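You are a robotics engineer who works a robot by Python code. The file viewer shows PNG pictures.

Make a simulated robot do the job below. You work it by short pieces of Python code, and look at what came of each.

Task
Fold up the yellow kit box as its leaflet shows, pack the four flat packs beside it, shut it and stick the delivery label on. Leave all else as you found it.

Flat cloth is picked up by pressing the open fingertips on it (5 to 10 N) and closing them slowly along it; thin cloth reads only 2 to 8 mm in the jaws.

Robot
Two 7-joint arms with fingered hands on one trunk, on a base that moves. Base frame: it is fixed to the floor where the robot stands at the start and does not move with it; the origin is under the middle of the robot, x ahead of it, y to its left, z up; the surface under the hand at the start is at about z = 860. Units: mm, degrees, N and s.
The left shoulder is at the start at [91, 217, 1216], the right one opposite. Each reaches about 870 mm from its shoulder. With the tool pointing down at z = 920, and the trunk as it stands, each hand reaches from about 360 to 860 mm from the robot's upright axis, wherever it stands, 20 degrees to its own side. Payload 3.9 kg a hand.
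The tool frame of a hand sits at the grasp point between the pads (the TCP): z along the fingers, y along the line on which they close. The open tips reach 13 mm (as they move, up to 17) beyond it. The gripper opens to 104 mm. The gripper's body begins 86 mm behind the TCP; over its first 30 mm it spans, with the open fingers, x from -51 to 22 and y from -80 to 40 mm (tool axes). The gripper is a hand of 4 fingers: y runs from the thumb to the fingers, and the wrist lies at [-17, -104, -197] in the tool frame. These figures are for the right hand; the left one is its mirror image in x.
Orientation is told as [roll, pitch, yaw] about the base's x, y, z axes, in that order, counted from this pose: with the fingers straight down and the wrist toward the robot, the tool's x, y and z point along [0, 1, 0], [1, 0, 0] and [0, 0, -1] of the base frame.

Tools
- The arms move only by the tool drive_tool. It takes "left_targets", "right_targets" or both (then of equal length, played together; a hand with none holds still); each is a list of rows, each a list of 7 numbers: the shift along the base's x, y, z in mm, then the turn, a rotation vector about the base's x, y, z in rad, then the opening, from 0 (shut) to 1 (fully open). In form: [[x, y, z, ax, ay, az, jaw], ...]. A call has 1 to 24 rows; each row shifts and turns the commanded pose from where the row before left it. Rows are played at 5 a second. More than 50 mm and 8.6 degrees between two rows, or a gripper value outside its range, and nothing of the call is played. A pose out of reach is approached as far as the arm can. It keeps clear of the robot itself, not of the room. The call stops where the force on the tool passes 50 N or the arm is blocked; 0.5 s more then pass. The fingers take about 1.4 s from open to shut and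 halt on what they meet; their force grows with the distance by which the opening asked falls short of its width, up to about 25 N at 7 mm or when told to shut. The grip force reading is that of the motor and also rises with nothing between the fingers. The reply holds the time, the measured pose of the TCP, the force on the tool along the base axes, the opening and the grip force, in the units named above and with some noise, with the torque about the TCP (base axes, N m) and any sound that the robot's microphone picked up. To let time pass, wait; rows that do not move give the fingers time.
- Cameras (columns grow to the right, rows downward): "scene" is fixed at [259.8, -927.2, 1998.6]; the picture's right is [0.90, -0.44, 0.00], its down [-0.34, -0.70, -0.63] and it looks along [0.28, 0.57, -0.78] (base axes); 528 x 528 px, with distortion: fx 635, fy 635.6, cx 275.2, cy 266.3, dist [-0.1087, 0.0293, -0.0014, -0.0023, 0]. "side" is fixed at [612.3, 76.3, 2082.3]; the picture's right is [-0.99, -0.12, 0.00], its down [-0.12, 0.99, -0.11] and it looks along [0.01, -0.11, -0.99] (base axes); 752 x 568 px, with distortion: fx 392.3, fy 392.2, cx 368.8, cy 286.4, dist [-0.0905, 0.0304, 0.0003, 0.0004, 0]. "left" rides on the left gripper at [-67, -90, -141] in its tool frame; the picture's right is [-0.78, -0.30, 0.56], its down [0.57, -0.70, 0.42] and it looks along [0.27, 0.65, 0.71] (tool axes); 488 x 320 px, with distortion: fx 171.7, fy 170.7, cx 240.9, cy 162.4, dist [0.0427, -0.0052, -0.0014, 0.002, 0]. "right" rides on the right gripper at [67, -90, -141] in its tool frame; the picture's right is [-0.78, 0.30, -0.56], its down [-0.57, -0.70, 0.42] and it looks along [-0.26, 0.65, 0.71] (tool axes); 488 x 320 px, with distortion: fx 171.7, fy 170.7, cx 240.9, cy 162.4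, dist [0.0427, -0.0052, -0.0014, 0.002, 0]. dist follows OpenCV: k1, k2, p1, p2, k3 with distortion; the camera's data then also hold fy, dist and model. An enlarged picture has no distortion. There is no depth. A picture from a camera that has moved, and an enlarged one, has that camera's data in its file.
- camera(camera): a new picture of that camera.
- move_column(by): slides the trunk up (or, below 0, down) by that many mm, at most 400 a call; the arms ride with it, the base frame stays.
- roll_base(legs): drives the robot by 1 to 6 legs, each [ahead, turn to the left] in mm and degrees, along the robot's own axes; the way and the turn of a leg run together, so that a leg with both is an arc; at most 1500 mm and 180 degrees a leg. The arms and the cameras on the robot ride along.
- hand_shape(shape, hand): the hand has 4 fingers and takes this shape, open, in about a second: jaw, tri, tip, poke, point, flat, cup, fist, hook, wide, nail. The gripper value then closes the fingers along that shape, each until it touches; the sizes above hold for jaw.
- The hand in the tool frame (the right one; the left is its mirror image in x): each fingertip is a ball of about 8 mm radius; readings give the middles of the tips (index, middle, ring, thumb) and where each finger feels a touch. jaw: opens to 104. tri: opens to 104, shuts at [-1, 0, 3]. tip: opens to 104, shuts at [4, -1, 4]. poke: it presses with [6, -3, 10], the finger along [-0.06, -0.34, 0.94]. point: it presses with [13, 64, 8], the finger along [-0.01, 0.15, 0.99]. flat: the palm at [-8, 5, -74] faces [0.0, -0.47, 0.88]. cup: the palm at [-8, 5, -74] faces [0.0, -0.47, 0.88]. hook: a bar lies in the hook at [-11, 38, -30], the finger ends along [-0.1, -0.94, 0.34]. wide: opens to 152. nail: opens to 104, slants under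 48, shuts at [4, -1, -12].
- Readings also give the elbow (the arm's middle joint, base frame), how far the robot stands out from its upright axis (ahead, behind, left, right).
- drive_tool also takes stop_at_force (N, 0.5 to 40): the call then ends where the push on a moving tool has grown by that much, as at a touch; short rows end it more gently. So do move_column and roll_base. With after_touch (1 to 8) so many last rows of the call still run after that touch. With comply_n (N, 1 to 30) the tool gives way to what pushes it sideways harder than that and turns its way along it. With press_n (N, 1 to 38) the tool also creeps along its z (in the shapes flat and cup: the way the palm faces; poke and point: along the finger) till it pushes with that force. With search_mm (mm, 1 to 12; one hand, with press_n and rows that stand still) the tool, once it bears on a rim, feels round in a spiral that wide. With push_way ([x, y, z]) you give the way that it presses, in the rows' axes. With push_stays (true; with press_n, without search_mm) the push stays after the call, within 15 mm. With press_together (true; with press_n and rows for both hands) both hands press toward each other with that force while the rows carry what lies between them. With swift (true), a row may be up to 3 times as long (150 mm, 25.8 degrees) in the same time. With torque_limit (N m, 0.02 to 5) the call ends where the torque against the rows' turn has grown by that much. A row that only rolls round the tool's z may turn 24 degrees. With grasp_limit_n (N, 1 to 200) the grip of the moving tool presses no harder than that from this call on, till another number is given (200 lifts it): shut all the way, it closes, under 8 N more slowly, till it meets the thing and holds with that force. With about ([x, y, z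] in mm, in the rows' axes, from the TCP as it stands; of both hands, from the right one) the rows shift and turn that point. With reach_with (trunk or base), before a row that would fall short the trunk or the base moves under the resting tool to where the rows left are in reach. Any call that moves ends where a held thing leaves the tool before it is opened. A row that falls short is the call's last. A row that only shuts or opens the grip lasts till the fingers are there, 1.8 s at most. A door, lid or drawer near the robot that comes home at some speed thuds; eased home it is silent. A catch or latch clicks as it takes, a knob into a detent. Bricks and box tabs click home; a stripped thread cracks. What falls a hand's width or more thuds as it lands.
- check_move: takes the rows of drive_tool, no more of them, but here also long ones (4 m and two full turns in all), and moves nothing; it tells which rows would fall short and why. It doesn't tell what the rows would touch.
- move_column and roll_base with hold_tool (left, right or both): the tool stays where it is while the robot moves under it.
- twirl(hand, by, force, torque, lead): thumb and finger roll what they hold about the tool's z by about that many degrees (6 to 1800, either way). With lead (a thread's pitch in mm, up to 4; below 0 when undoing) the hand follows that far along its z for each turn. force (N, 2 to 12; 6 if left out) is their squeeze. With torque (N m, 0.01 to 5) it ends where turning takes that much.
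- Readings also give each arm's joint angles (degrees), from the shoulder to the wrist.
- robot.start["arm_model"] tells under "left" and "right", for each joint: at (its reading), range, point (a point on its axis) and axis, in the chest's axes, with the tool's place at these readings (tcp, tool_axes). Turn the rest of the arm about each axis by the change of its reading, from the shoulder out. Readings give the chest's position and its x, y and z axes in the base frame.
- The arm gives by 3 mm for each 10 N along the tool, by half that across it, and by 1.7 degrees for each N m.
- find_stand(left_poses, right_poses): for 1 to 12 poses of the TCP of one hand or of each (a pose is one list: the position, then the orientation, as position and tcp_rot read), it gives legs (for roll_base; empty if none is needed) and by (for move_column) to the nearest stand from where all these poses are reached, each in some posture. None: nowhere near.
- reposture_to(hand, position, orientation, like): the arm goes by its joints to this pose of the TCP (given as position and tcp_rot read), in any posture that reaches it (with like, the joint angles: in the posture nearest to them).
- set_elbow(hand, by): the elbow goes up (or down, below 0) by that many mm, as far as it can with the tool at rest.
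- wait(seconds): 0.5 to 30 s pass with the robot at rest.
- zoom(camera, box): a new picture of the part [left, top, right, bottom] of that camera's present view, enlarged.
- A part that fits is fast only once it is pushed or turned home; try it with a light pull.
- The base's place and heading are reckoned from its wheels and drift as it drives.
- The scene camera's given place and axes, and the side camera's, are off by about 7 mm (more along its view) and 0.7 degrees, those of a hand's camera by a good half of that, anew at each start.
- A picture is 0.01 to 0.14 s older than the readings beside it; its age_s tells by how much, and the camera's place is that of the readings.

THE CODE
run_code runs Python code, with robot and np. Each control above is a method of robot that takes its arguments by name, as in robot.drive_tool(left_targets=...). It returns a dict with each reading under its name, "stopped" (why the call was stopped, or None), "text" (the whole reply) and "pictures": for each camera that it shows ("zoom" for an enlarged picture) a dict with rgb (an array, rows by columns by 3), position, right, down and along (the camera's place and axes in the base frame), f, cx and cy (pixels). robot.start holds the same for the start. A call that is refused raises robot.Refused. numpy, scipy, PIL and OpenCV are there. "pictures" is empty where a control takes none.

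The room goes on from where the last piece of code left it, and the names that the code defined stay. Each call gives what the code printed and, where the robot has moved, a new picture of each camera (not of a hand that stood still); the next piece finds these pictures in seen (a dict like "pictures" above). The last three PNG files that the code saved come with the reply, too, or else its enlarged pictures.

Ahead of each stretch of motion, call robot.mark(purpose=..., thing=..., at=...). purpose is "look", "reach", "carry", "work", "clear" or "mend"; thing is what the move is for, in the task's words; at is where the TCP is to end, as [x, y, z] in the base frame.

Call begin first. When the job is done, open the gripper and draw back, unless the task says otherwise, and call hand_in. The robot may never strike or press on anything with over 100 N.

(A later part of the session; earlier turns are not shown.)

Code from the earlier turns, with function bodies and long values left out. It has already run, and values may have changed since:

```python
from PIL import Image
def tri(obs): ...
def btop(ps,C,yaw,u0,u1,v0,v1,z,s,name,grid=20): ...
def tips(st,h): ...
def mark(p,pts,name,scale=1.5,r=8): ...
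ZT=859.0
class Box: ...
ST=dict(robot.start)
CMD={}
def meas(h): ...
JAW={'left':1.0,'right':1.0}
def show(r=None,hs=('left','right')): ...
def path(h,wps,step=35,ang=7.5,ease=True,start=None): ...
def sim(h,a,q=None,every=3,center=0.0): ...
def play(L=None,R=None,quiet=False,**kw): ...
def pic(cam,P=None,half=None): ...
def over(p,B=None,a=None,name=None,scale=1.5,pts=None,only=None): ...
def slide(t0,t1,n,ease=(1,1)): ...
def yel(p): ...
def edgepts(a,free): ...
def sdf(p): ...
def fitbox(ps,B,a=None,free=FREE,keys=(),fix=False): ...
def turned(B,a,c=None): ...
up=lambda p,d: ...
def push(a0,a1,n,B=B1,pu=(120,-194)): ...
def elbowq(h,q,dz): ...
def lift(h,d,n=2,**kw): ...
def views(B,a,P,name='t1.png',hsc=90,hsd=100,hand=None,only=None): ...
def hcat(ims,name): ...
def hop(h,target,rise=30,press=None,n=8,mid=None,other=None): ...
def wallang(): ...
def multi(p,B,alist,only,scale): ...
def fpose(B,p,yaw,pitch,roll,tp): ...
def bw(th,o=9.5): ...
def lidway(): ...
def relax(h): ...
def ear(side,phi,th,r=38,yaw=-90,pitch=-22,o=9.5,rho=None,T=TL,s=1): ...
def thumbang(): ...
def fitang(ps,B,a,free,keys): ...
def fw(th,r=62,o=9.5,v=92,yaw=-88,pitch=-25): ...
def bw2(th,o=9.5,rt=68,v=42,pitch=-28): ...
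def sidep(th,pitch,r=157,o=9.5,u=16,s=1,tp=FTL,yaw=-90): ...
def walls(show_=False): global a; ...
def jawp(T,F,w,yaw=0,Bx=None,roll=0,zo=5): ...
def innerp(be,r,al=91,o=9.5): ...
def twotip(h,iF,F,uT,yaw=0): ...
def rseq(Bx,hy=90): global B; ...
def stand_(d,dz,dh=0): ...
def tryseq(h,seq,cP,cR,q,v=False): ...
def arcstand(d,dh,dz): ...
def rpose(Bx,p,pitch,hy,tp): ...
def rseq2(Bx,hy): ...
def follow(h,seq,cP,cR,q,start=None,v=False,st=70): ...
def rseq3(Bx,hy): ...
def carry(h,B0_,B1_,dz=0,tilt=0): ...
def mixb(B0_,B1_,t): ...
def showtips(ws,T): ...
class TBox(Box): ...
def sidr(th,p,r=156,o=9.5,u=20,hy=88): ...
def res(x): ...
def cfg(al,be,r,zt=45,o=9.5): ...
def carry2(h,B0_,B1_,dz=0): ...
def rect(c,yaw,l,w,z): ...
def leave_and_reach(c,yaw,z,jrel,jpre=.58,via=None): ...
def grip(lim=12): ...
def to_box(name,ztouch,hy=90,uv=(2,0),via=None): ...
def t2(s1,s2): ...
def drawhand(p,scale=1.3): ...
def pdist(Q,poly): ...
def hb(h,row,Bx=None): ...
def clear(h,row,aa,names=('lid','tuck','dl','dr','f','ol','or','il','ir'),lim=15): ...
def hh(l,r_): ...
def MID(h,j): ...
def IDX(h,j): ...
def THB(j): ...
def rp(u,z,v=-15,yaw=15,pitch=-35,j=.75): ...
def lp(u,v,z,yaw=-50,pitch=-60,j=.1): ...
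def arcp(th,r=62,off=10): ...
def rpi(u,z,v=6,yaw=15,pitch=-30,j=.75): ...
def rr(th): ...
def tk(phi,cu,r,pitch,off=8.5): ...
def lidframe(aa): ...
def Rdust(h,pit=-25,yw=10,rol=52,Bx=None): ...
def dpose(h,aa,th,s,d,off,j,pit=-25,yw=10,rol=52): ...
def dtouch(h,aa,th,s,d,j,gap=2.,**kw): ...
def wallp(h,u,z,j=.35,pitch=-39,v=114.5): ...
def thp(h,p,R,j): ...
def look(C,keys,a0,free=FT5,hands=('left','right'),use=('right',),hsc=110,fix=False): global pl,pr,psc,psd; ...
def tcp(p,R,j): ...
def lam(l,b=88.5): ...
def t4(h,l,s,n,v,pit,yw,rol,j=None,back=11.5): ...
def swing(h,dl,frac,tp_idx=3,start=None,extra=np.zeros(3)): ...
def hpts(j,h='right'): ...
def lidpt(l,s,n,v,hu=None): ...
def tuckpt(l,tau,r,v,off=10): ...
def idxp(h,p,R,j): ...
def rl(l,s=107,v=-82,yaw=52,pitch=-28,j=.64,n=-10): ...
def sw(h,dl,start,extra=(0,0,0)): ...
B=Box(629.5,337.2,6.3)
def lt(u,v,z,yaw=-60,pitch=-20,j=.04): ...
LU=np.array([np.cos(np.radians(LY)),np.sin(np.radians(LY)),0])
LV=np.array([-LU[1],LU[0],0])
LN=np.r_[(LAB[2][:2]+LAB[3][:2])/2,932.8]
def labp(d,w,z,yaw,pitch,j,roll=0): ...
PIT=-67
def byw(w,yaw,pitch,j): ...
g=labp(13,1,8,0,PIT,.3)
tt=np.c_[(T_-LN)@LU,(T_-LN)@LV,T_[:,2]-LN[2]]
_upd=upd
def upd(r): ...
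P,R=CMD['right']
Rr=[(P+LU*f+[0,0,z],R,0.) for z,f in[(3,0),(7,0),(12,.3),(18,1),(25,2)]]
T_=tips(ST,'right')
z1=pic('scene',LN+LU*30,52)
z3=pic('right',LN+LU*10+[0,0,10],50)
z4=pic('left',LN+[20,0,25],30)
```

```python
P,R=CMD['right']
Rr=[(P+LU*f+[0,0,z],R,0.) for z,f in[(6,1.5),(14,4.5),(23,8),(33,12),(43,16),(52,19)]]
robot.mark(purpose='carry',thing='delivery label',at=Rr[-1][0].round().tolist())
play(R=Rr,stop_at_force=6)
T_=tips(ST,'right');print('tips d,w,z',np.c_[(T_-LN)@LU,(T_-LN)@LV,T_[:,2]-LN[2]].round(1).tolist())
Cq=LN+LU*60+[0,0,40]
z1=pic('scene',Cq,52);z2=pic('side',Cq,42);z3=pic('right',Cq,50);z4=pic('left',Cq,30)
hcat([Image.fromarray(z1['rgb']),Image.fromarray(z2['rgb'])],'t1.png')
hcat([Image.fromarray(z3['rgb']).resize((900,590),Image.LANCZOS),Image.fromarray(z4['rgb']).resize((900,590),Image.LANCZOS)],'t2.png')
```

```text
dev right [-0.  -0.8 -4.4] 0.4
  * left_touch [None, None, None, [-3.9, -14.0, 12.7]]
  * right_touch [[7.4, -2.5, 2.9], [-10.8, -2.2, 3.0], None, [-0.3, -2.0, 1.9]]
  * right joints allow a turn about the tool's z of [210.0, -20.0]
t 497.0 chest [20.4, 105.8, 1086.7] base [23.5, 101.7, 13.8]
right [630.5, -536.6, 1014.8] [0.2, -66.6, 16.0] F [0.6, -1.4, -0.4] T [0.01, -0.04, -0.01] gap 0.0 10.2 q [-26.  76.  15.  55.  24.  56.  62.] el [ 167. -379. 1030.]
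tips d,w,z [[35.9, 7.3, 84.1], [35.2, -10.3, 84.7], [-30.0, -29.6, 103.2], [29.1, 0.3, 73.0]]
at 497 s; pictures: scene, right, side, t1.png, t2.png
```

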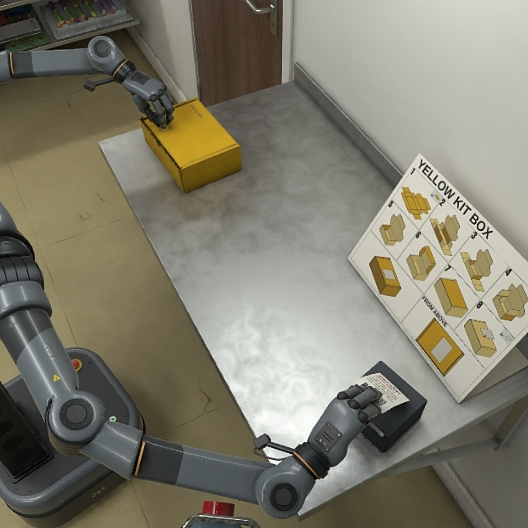

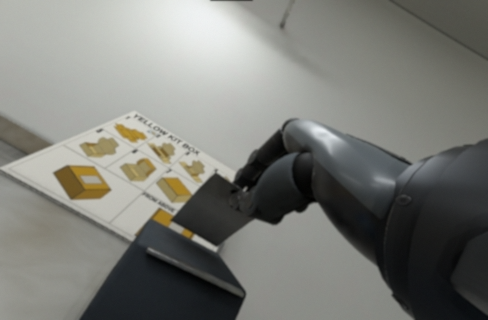

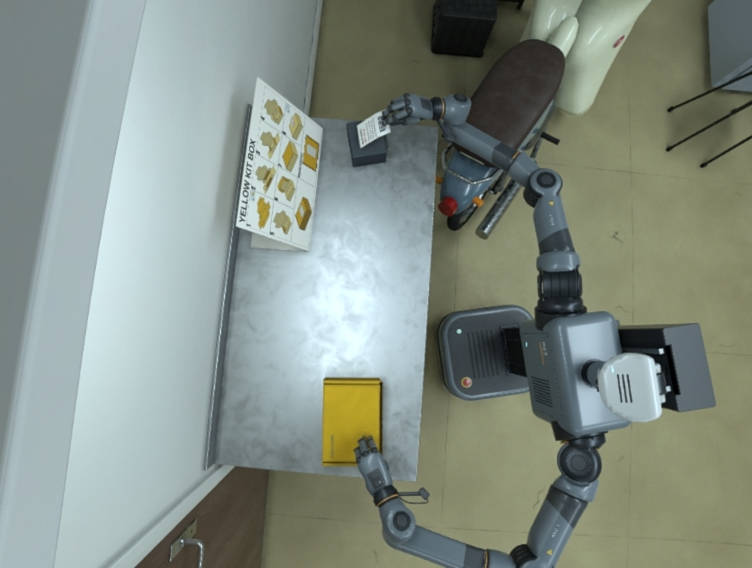

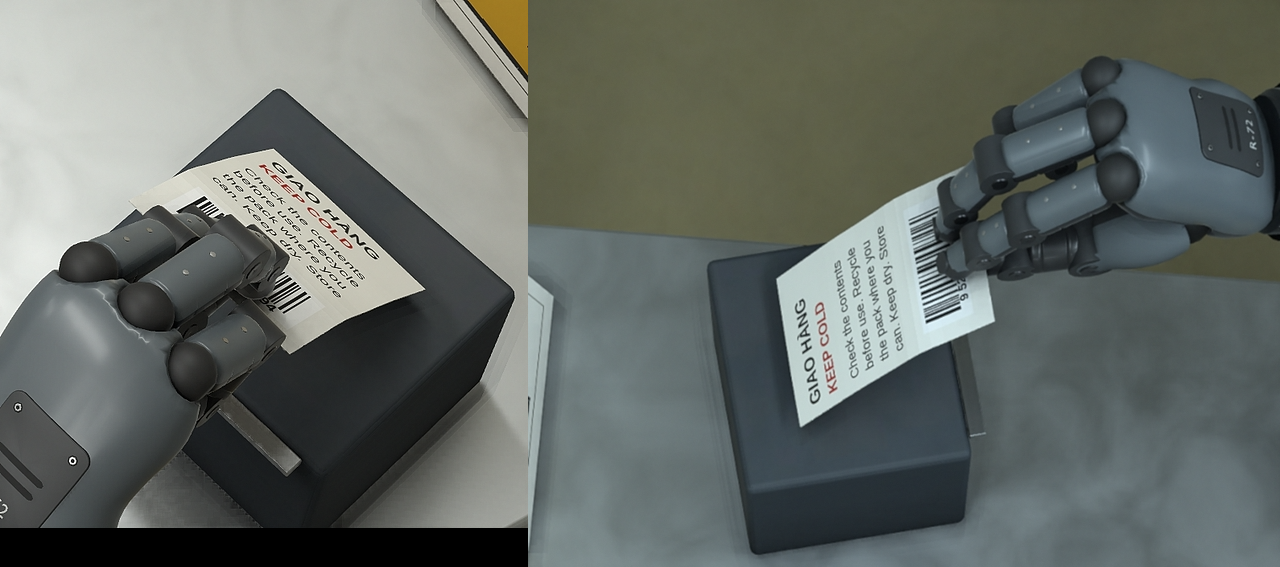

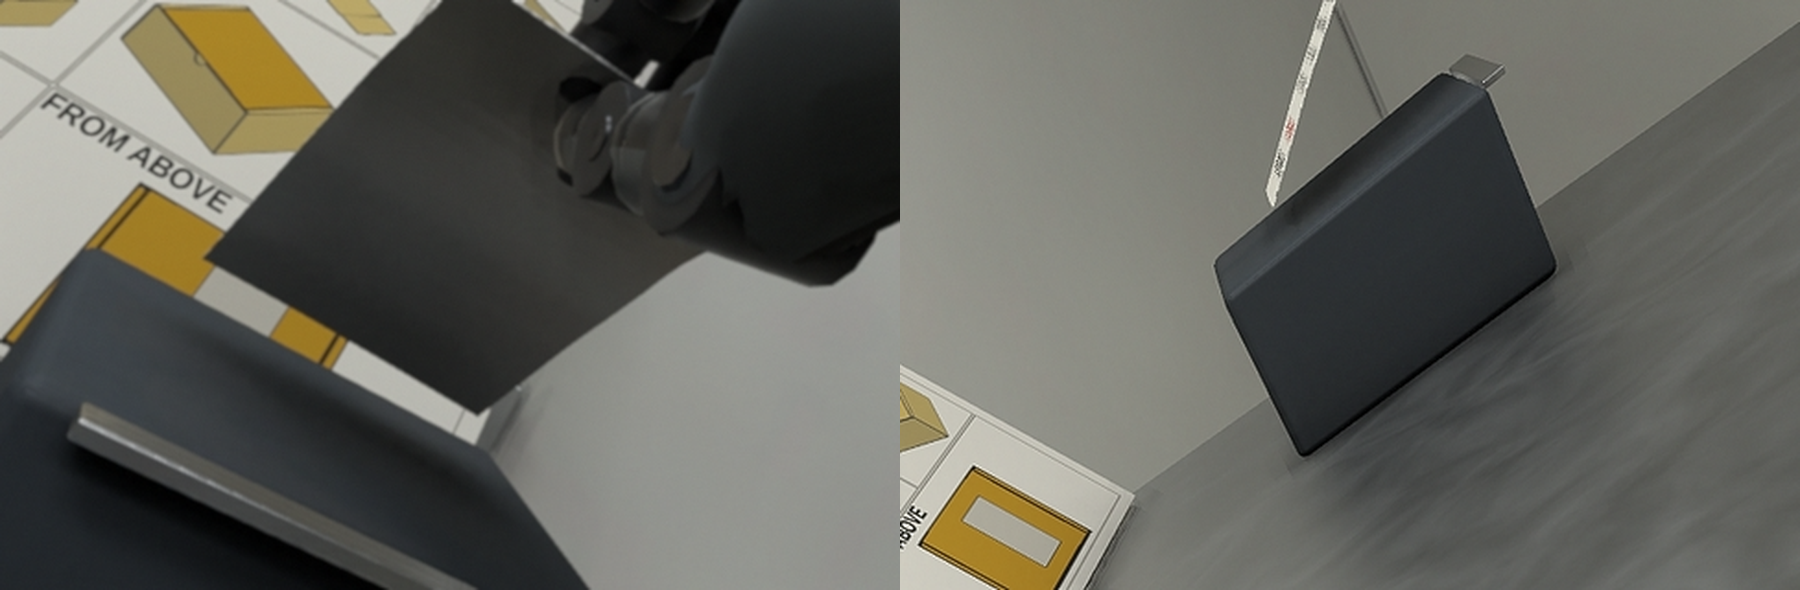

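```python
P,R=meas('right')
pts={'FL':[(z1,275,149),(z2,273,427)],'FR':[(z1,425,290),(z2,249,279)],'NL':[(z1,128,198),(z2,466,322)],'JR':[(z1,355,316),(z2,367,198)]}
LT={}
for k,o in pts.items():
    X,e=tri(o);LT[k]=R.T@(X-P);print(k,X.round(1),np.round(e,1),'dwz',np.array([(X-P)@LU,(X-P)@LV,X[2]-P[2]]).round(1))
zf=robot.zoom(camera='scene',box=[408,310,474,384])['pictures']['zoom']
Image.fromarray(zf['rgb']).resize((1056,1056),Image.LANCZOS).save('t1.png');print(zf['rgb'].shape)
psd=pic('side',B.w([0,0,85]),60);psc=pic('scene',B.w([0,0,60]),65)
btop([psd],B.c,B.yaw,-120,120,-150,150,ZT+85,3.5,'t2.png');btop([psc],B.c,B.yaw,-120,120,-150,150,ZT+85,3.5,'t3.png');None
```

```text
FL [ 698.  -478.2  945.6] [0.7 0.7] dwz [ 81.1  37.2 -69.2]
FR [ 717.8 -551.4  943.3] [0.4 0.4] dwz [ 79.7 -38.6 -71.5]
NL [ 612.6 -502.1 1016.2] [0.1 0.1] dwz [-7.6 38.1  1.4]
JR [ 665.5 -567.5  997. ] [1.9 1.9] dwz [ 25.  -39.4 -17.8]
(528, 528, 3)
at 497 s; pictures: t1.png, t2.png, t3.png
```

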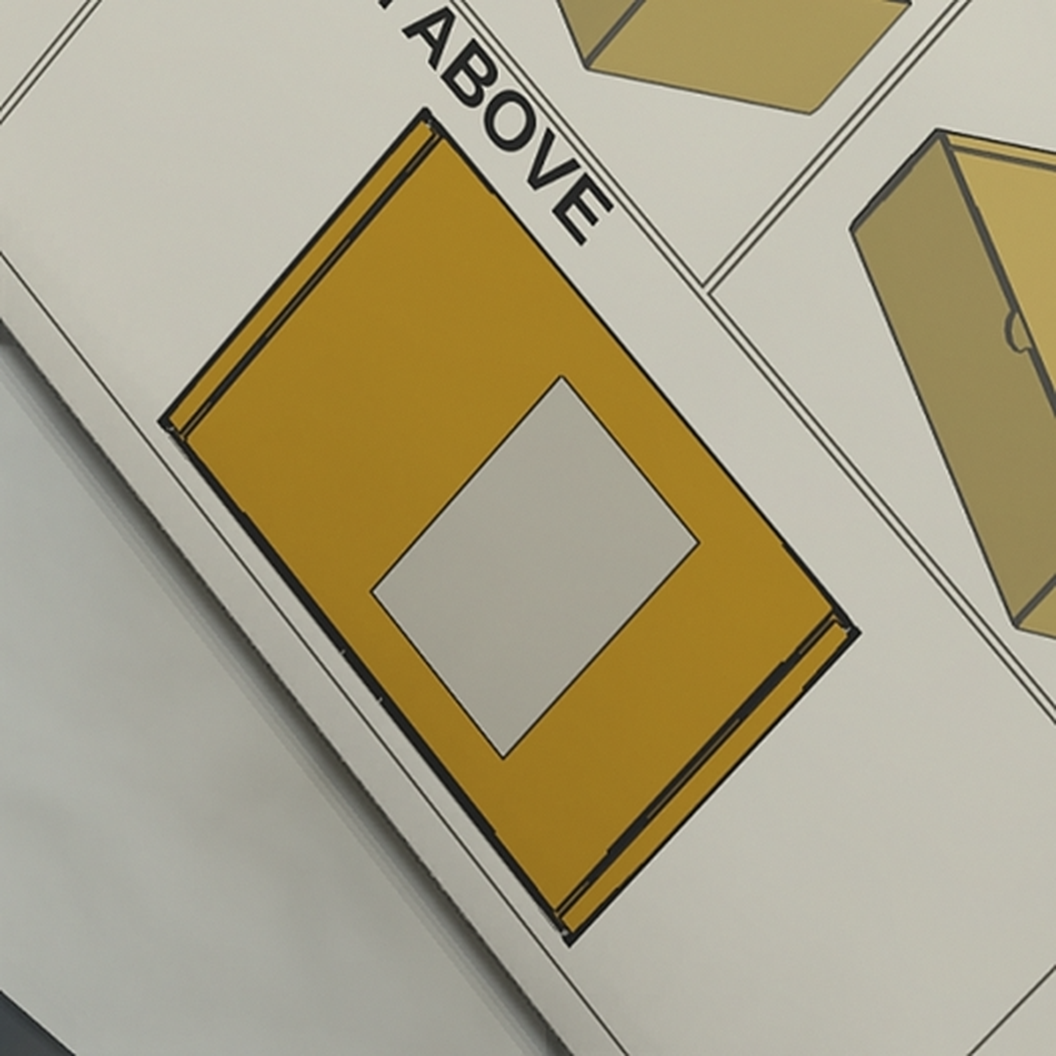

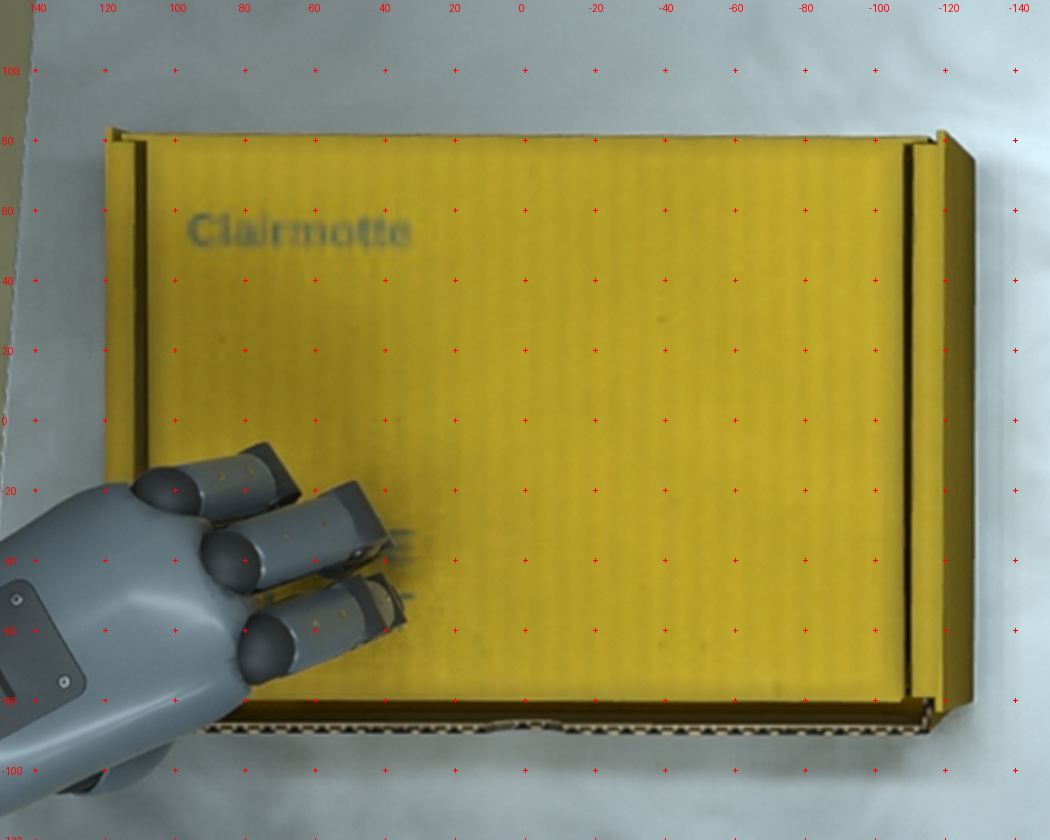

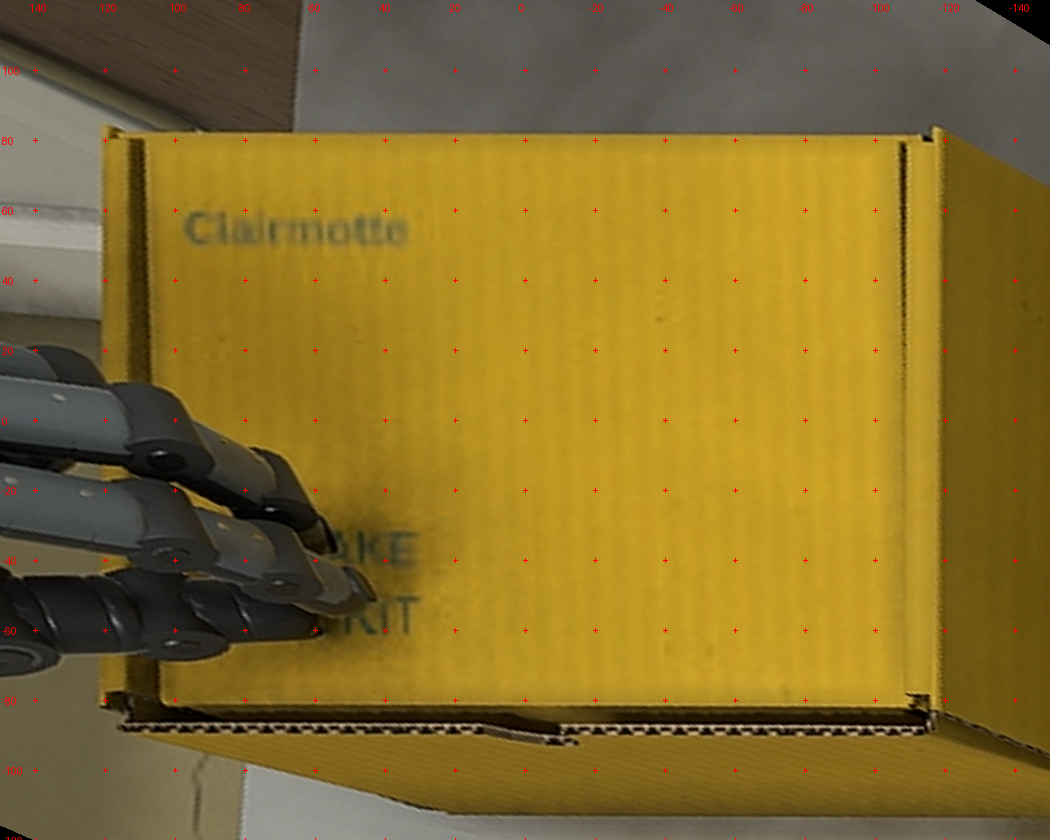

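```python
import cv2
Hm=cv2.getPerspectiveTransform(np.float32([(425,112),(858,632),(569,944),(160,421)]),np.float32([(83.5,120),(83.5,-120),(-83.5,-120),(-83.5,120)]))
TG=cv2.perspectiveTransform(np.float32([[(562,377),(699,542),(503,758),(371,592)]]),Hm)[0];print(TG.round(1),TG.mean(0).round(1))
B=Box(629.6,337.4,6.1)
def put(u,z,v=-18,pitch=PIT,j=0.,yaw=0): return (*B.pose((u,v,z),yaw,pitch,0,(0,0,0)),j)
P,R=CMD['right']
Rr=path('right',[byw((455,-470,1050),16,-60,0),byw((500,-240,1080),16,-53,0),byw((488,10,1085),14,-54,0),byw((425,190,1060),9,-61,0),put(-24,180)],step=[44,49,49,49,35])
print(len(Rr));q=sim('right',Rr,every=4)
fe=(LT['FL']+LT['FR'])/2
print([(r_[0]+r_[1]@fe).round().tolist() for r_ in Rr[::3]], hh((*CMD['left'],JAW['left']),Rr[-1]))
robot.mark(purpose='carry',thing='delivery label',at=put(-40,119)[0].round().tolist())
play(R=Rr)
C=B.w([10,-18,120]);z1=pic('scene',C,50);z2=pic('side',C,50);pr=pic('right');pl=pic('left')
P,R=meas('right');print(B.b(P),[B.b(P+R@LT[k]).round(1) for k in LT])
pp=[P+R@LT[k] for k in LT]
hcat([mark(z1,pp,None,1,r=1.5),mark(z2,pp,None,1,r=1.5)],'t1.png');hcat([mark(pl,pp,None,1.8,r=1.5),mark(pr,pp,None,1.8,r=1.5)],'t2.png')
```

```text
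[[ 57.8  17.2]
 [ 58.1 -58.5]
 [-57.7 -58.5]
 [-58.1  17.4]] [  0.  -20.6]
22
  r 0 [ 636. -516. 1024.] [-31.  76.  20.  63.  24.  51.  61.] e 0 el [ 151. -380. 1033.] wr [ 427. -594. 1008.]
  r 4 [ 672. -360. 1042.] [-38.  71.  32.  98.  19.  18.  59.] e 0 el [ 119. -380. 1028.] wr [ 463. -437. 1054.]
  r 8 [ 706. -185. 1044.] [-17.  68.  16. 117.  12. -14.  58.] e 0 el [ 178. -364.  986.] wr [ 499. -261. 1077.]
  r 12 [ 703.   -7. 1050.] [ 12.  56. -12. 124.  -7. -43.  62.] e 0 el [ 275. -300.  929.] wr [ 494.  -80. 1083.]
  r 16 [ 674.  168. 1055.] [ 34.  34. -38. 116. -31. -64.  66.] e 0 el [ 355. -171.  898.] wr [ 460.  108. 1072.]
  r 20 [ 615.  304. 1044.] [ 45.  14. -54.  98. -54. -77.  76.] e 0 el [367. -54. 896.] wr [ 396.  261. 1029.]
  r 21 [ 608.  317. 1039.] [ 45.  12. -56.  95. -56. -78.  78.] e 0 el [365. -43. 897.] wr [ 389.  277. 1020.]
[[712.0, -494.0, 952.0], [732.0, -381.0, 963.0], [757.0, -256.0, 960.0], [766.0, -124.0, 958.0], [764.0, 8.0, 964.0], [754.0, 138.0, 970.0], [713.0, 257.0, 978.0], [688.0, 325.0, 969.0]] F-T 26
  dev right [-1.  -2.5 -4.5] 0.3
  * left_touch [None, None, None, [-4.2, -14.2, 12.0]]
  * right_touch [[6.3, -2.5, 2.8], [-10.7, -2.6, 1.9], None, [-0.6, -2.9, 2.7]]
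  * right joints allow a turn about the tool's z of [50.0, -290.0]
t 502.6 chest [20.2, 105.0, 1090.6] base [23.5, 101.7, 13.8]
right [606.6, 314.5, 1034.5] [0.5, -66.9, 5.8] F [-0.2, 0.2, -0.2] T [-0.01, 0.02, 0.01] gap 0.0 10.2 q [ 44.  12. -56.  95. -56. -78.  79.] el [362. -49. 900.]
[-25.3 -20.3 175.5] [array([ 56.1,  17.3, 106.8]), array([ 54.9, -58.5, 104.3]), array([-33. ,  17.8, 176.9]), array([ -0.1, -59.6, 157.8])]
at 503 s; pictures: scene, right, side, t1.png, t2.png
```

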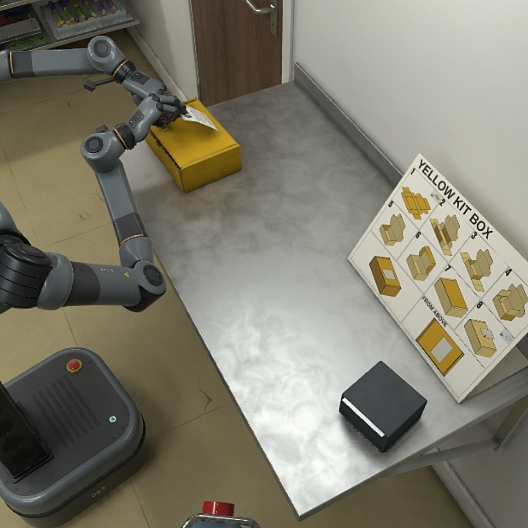

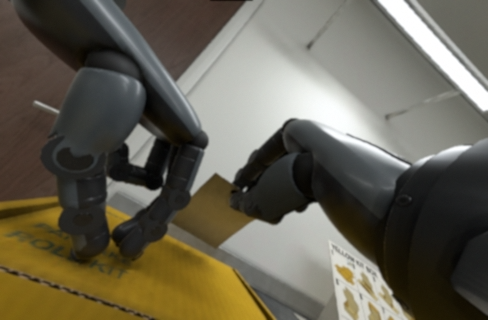

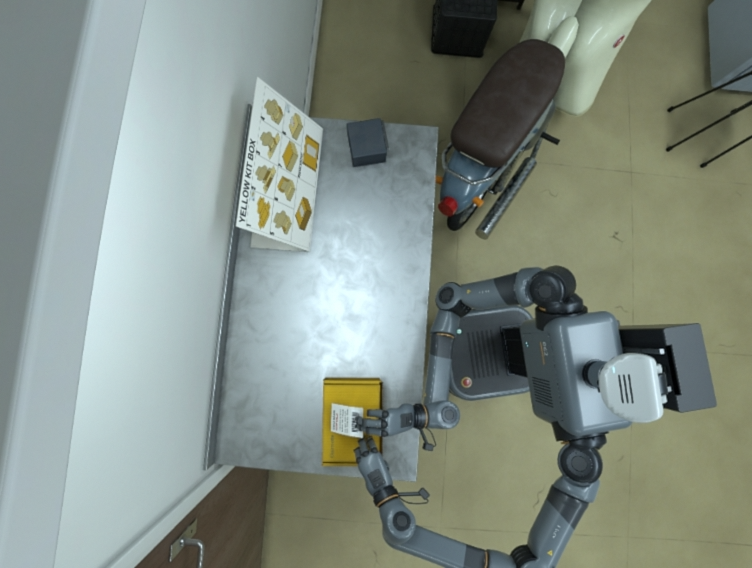

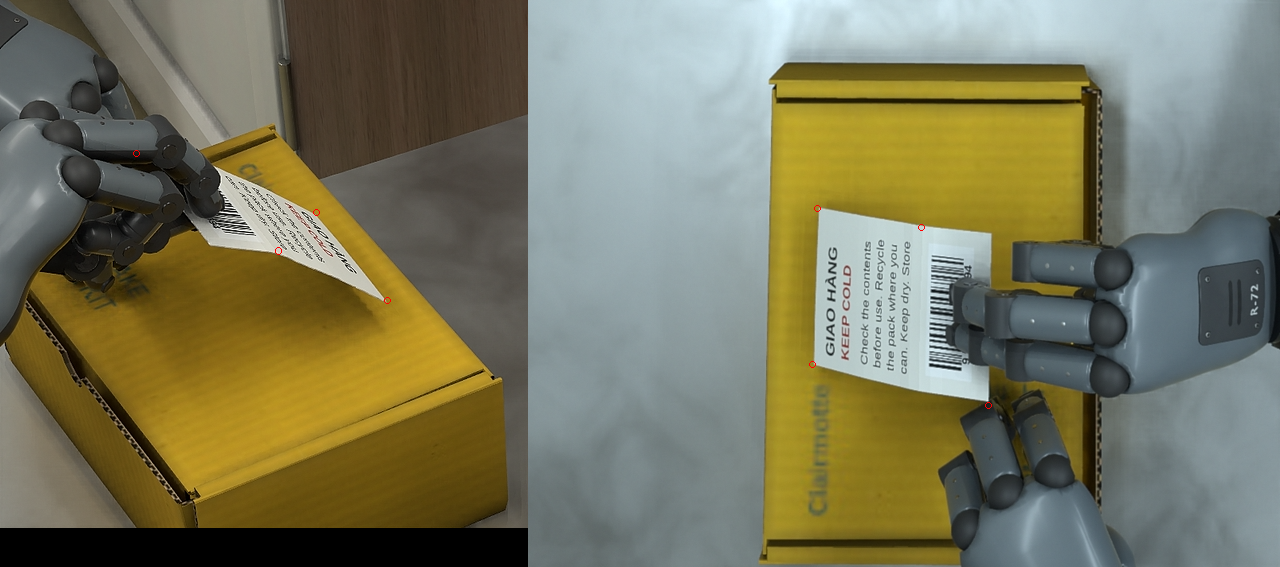

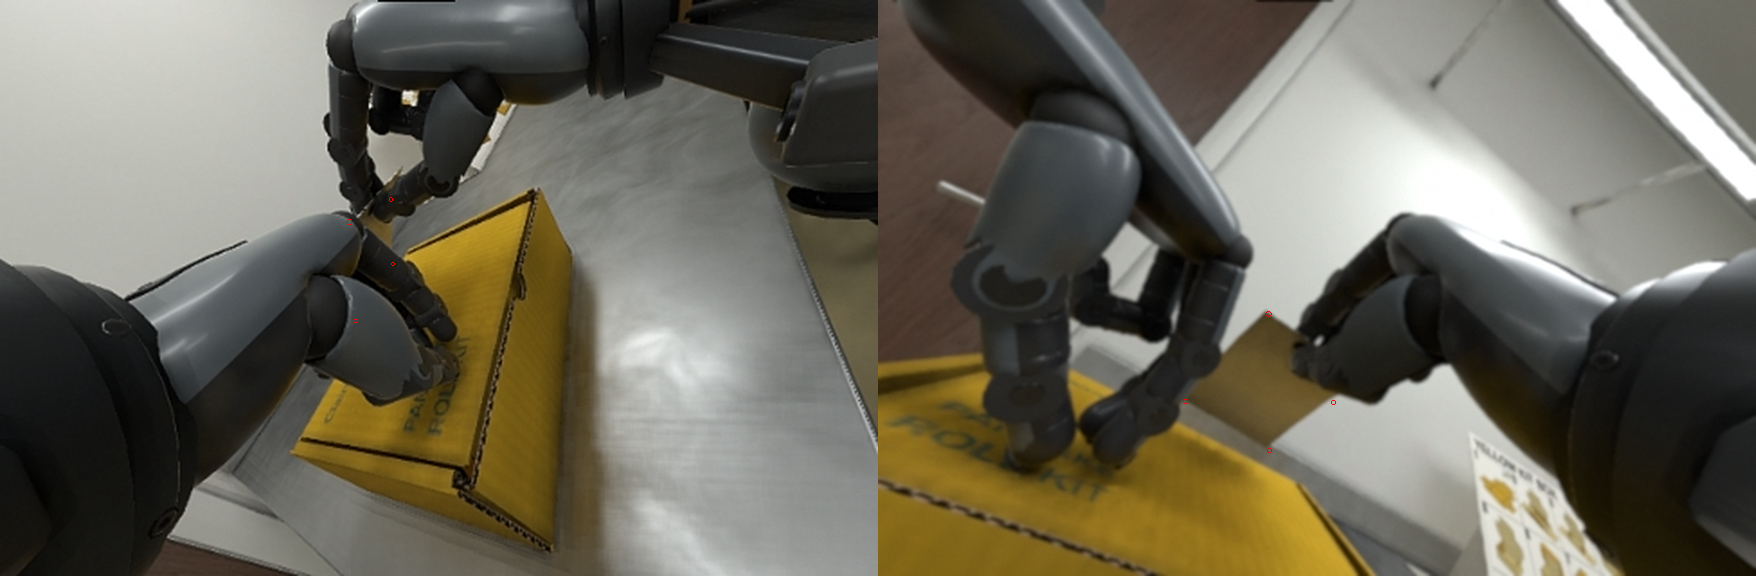

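```python
Rr=path('right',[put(u+1.2,z+3.8,v=-18,yaw=.9) for u,z in[(-22.7,162),(-22.7,155),(-29.8,145),(-35.8,135),(-39.3,125),(-41,119)]],step=[12,8,10,10,9,7])
print(len(Rr),[hh((*CMD['left'],JAW['left']),r_) for r_ in Rr])
robot.mark(purpose='carry',thing='delivery label',at=Rr[-1][0].round().tolist())
play(R=Rr,stop_at_force=8);show(hs=('left',))
P,R=meas('right');print(B.b(P),B.b(tips(ST,'right')).round(1).tolist())
C=B.w([10,-18,100]);z1=pic('scene',C,50);z2=pic('side',C,50);pr=pic('right',C,70);pl=pic('left',C,70)
pp=B.w(np.c_[TG,np.full(4,85.)])
hcat([mark(z1,pp,None,1.2,r=1.5),mark(z2,pp,None,1.2,r=1.5)],'t1.png');hcat([mark(pl,pp,None,1.8,r=1.5),mark(pr,pp,None,1.8,r=1.5)],'t2.png')
```

```text
8 ['F-T 24', 'F-T 23', 'F-T 23', 'F-F 23', 'F-F 19', 'F-F 15', 'F-F 13', 'F-F 13']
  dev right [-0.6 -3.2 -4.1] 0.2
  * left_touch [None, None, None, [-4.0, -13.5, 13.2]]
  * right_touch [[6.9, -2.8, 3.1], [-10.7, -2.6, 3.2], None, [0.3, -3.7, 3.5]]
  * right joints allow a turn about the tool's z of [50.0, -270.0]
t 505.5 chest [20.2, 105.0, 1090.6] base [23.5, 101.7, 13.8]
right [591.3, 312.1, 977.7] [0.5, -67.0, 6.4] F [-0.2, 0.7, -0.1] T [0.0, -0.01, 0.0] gap 0.0 10.2 q [ 40.  14. -62.  93. -61. -79.  86.] el [353. -61. 878.]
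t 505.5 chest [20.2, 105.0, 1090.6] base [23.5, 101.7, 13.8]
left [571.6, 386.3, 959.3] [0.1, -20.3, -53.9] F [0.7, 0.1, 7.7] T [0.03, 0.02, 0.03] gap 4.5 0.1 q [ 61.  75. -63.  88. -40.  46. 115.] el [ 152.  614. 1097.]
[-40.8 -21.1 118.7] [[-35.6, -14.1, 121.6], [-36.5, -31.6, 120.3], [-101.0, -51.8, 139.5], [-42.1, -21.0, 109.7]]
at 506 s; pictures: scene, right, side, t1.png, t2.png
```

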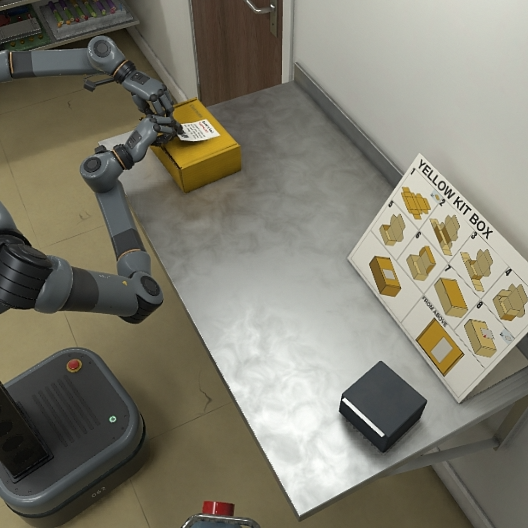

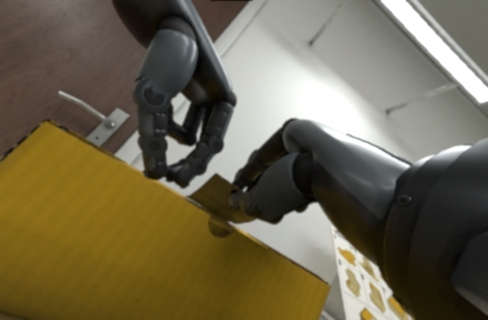

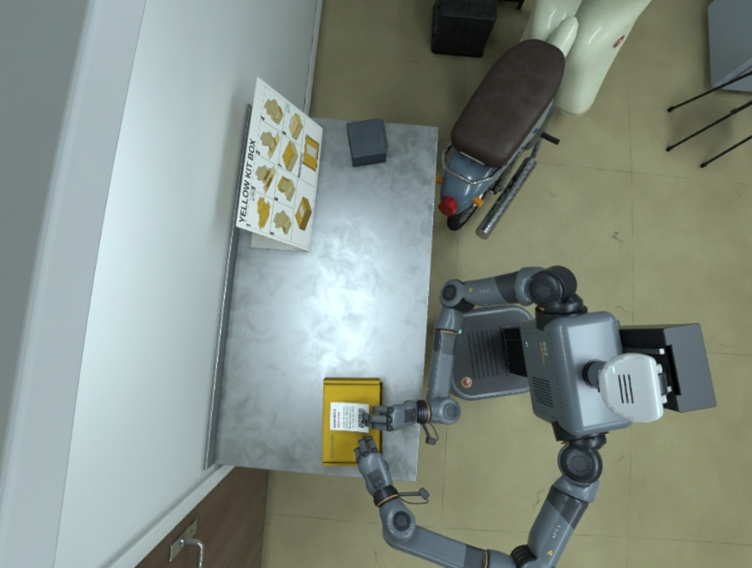

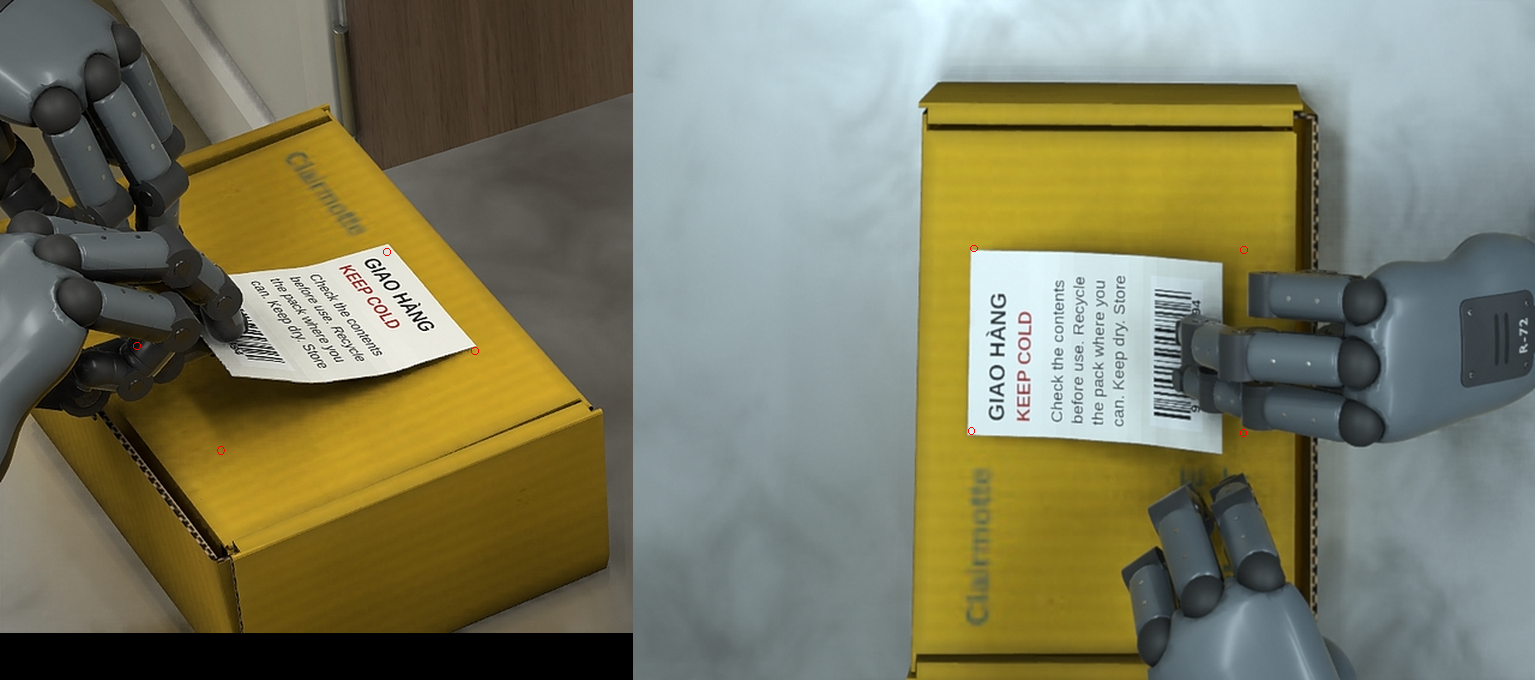

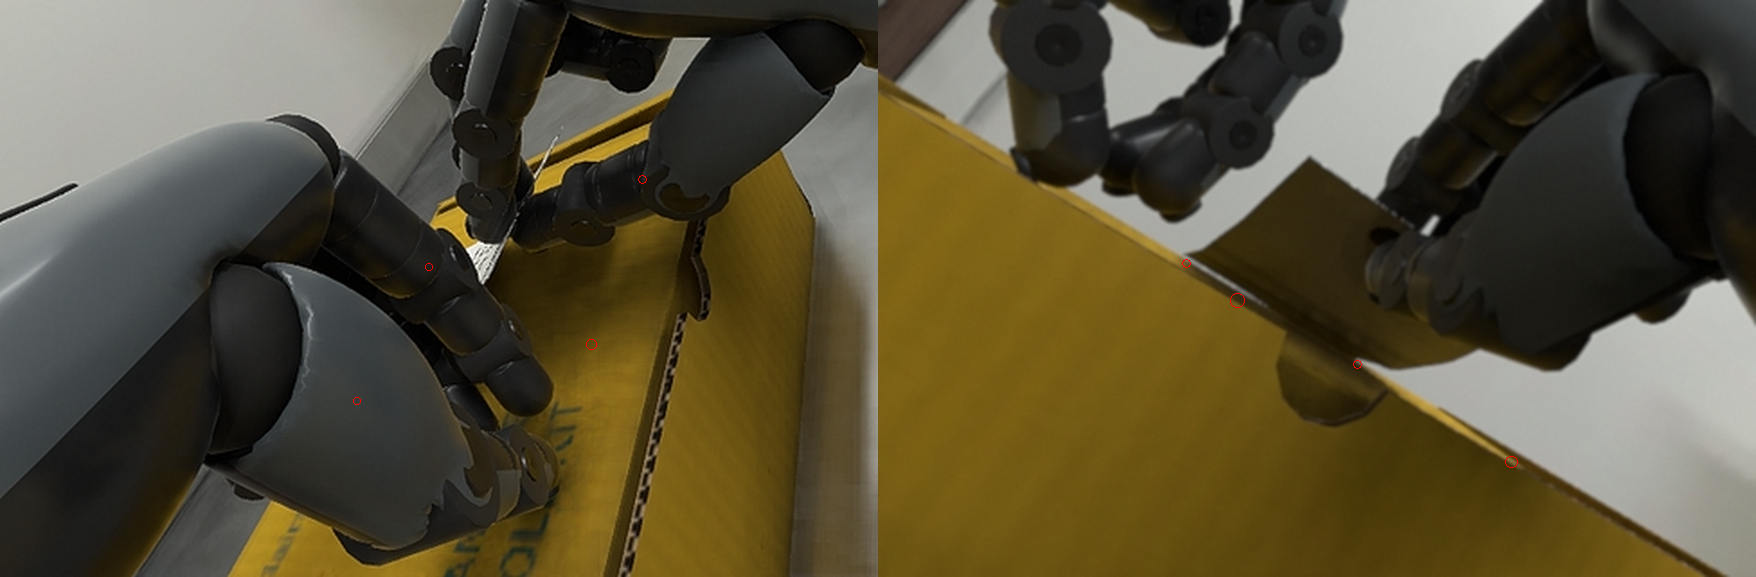

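```python
def lpr(u,v,z,yaw=-78,pitch=-3,j=.27): return (*B.pose((u,v,z),yaw,pitch,0,(0,0,3.5)),j)
Pl,Rl_=CMD['left'];print(B.b(Pl+Rl_@[0,0,3.5]))
Ll=path('left',[lpr(-44,60,118,-61,-19,.05),lpr(15,45,128,-70,-10,.18),lpr(39,-12,118),lpr(39.5,-21,106)],step=[18,35,35,14])
rr_=(*CMD['right'],0);print([hh(l_,rr_) for l_ in Ll]);q=sim('left',Ll,every=4)
robot.mark(purpose='work',thing='delivery label',at=lpr(39.5,-21,93)[0].round().tolist())
play(L=Ll,quiet=True)
print(B.b(tips(ST,'left')).round(1).tolist(),ST['left_contact_force'])
Ll=[lpr(39.5,-21,z) for z in(102,98,95,92,89,86)]
play(L=Ll,stop_at_force=9);show(hs=('right',))
print(B.b(tips(ST,'left')).round(1).tolist())
C=B.w([0,-18,95]);z1=pic('scene',C,50);z2=pic('side',C,50);pr=pic('right',C,70)
hcat([mark(z1,pp,None,1.2,r=1.5),mark(z2,pp,None,1.2,r=1.5)],'t1.png');mark(pr,pp,'t2.png',2.2,r=1);None
```

```text
[-51.   52.5  97.2]
['F-F 17', 'F-F 20', 'F-F 29', 'F-F 39', 'F-F 48', 'T-F 50', 'T-F 49']
  l 0 [574. 390. 970.] [ 63.  75. -64.  86. -40.  49. 116.] e 0 el [ 157.  611. 1103.] wr [ 491.  533. 1120.]
  l 4 [666. 340. 984.] [ 86.  41. -76.  41. -46.  76. 108.] e 0 el [ 302.  492. 1125.] wr [ 641.  459. 1171.]
  l 6 [671. 321. 968.] [ 87.  37. -77.  38. -47.  76. 107.] e 0 el [ 312.  475. 1121.] wr [ 651.  435. 1159.]
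  dev left [ 0.8  0.9 -5.2] 0.3
[[36.5, -43.8, 101.2], [55.5, -39.0, 101.1], [67.9, -4.6, 158.2], [35.9, 2.2, 99.4]] [0.8, 0.4, 1.0]
  dev left [-0.7  0.  11.3] 0.2
STOPPED: stopped in row 4 (left hand): the force on the tool changed by as much as was asked; the commanded pose now lies on the row's line, as far along as the tool got
  * left_touch [None, None, None, [-3.7, -26.9, 12.4]]
  * right_touch [[6.6, -2.3, 3.1], [-10.4, -2.0, 2.9], None, [-0.2, -1.7, 2.8]]
  * left joints allow a turn about the tool's z of [10.0, -50.0]
  * stopped in row 4 (left hand) the force on the tool changed by as much as was asked; the commanded pose now lies on the row's line, as far along as the tool got
t 508.5 chest [21.3, 105.6, 1091.4] base [23.6, 101.7, 13.8]
left [670.4, 320.9, 959.8] [0.2, -2.9, -72.0] F [-0.4, 0.3, 1.0] T [0.02, 0.01, -0.03] gap 27.4 0.0 q [ 86.  38. -77.  39. -47.  75. 106.] el [ 313.  478. 1115.]
t 508.5 chest [21.3, 105.6, 1091.4] base [23.6, 101.7, 13.8]
right [591.4, 313.5, 976.0] [0.4, -66.8, 6.5] F [0.2, 1.2, -0.1] T [-0.01, -0.01, 0.02] gap 0.0 9.7 q [ 40.  14. -62.  93. -61. -79.  86.] el [353. -61. 878.]
[[35.0, -44.5, 97.6], [54.0, -39.7, 97.5], [66.4, -5.5, 154.7], [34.2, 1.5, 95.9]]
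at 509 s; pictures: scene, left, side, t1.png, t2.png
```

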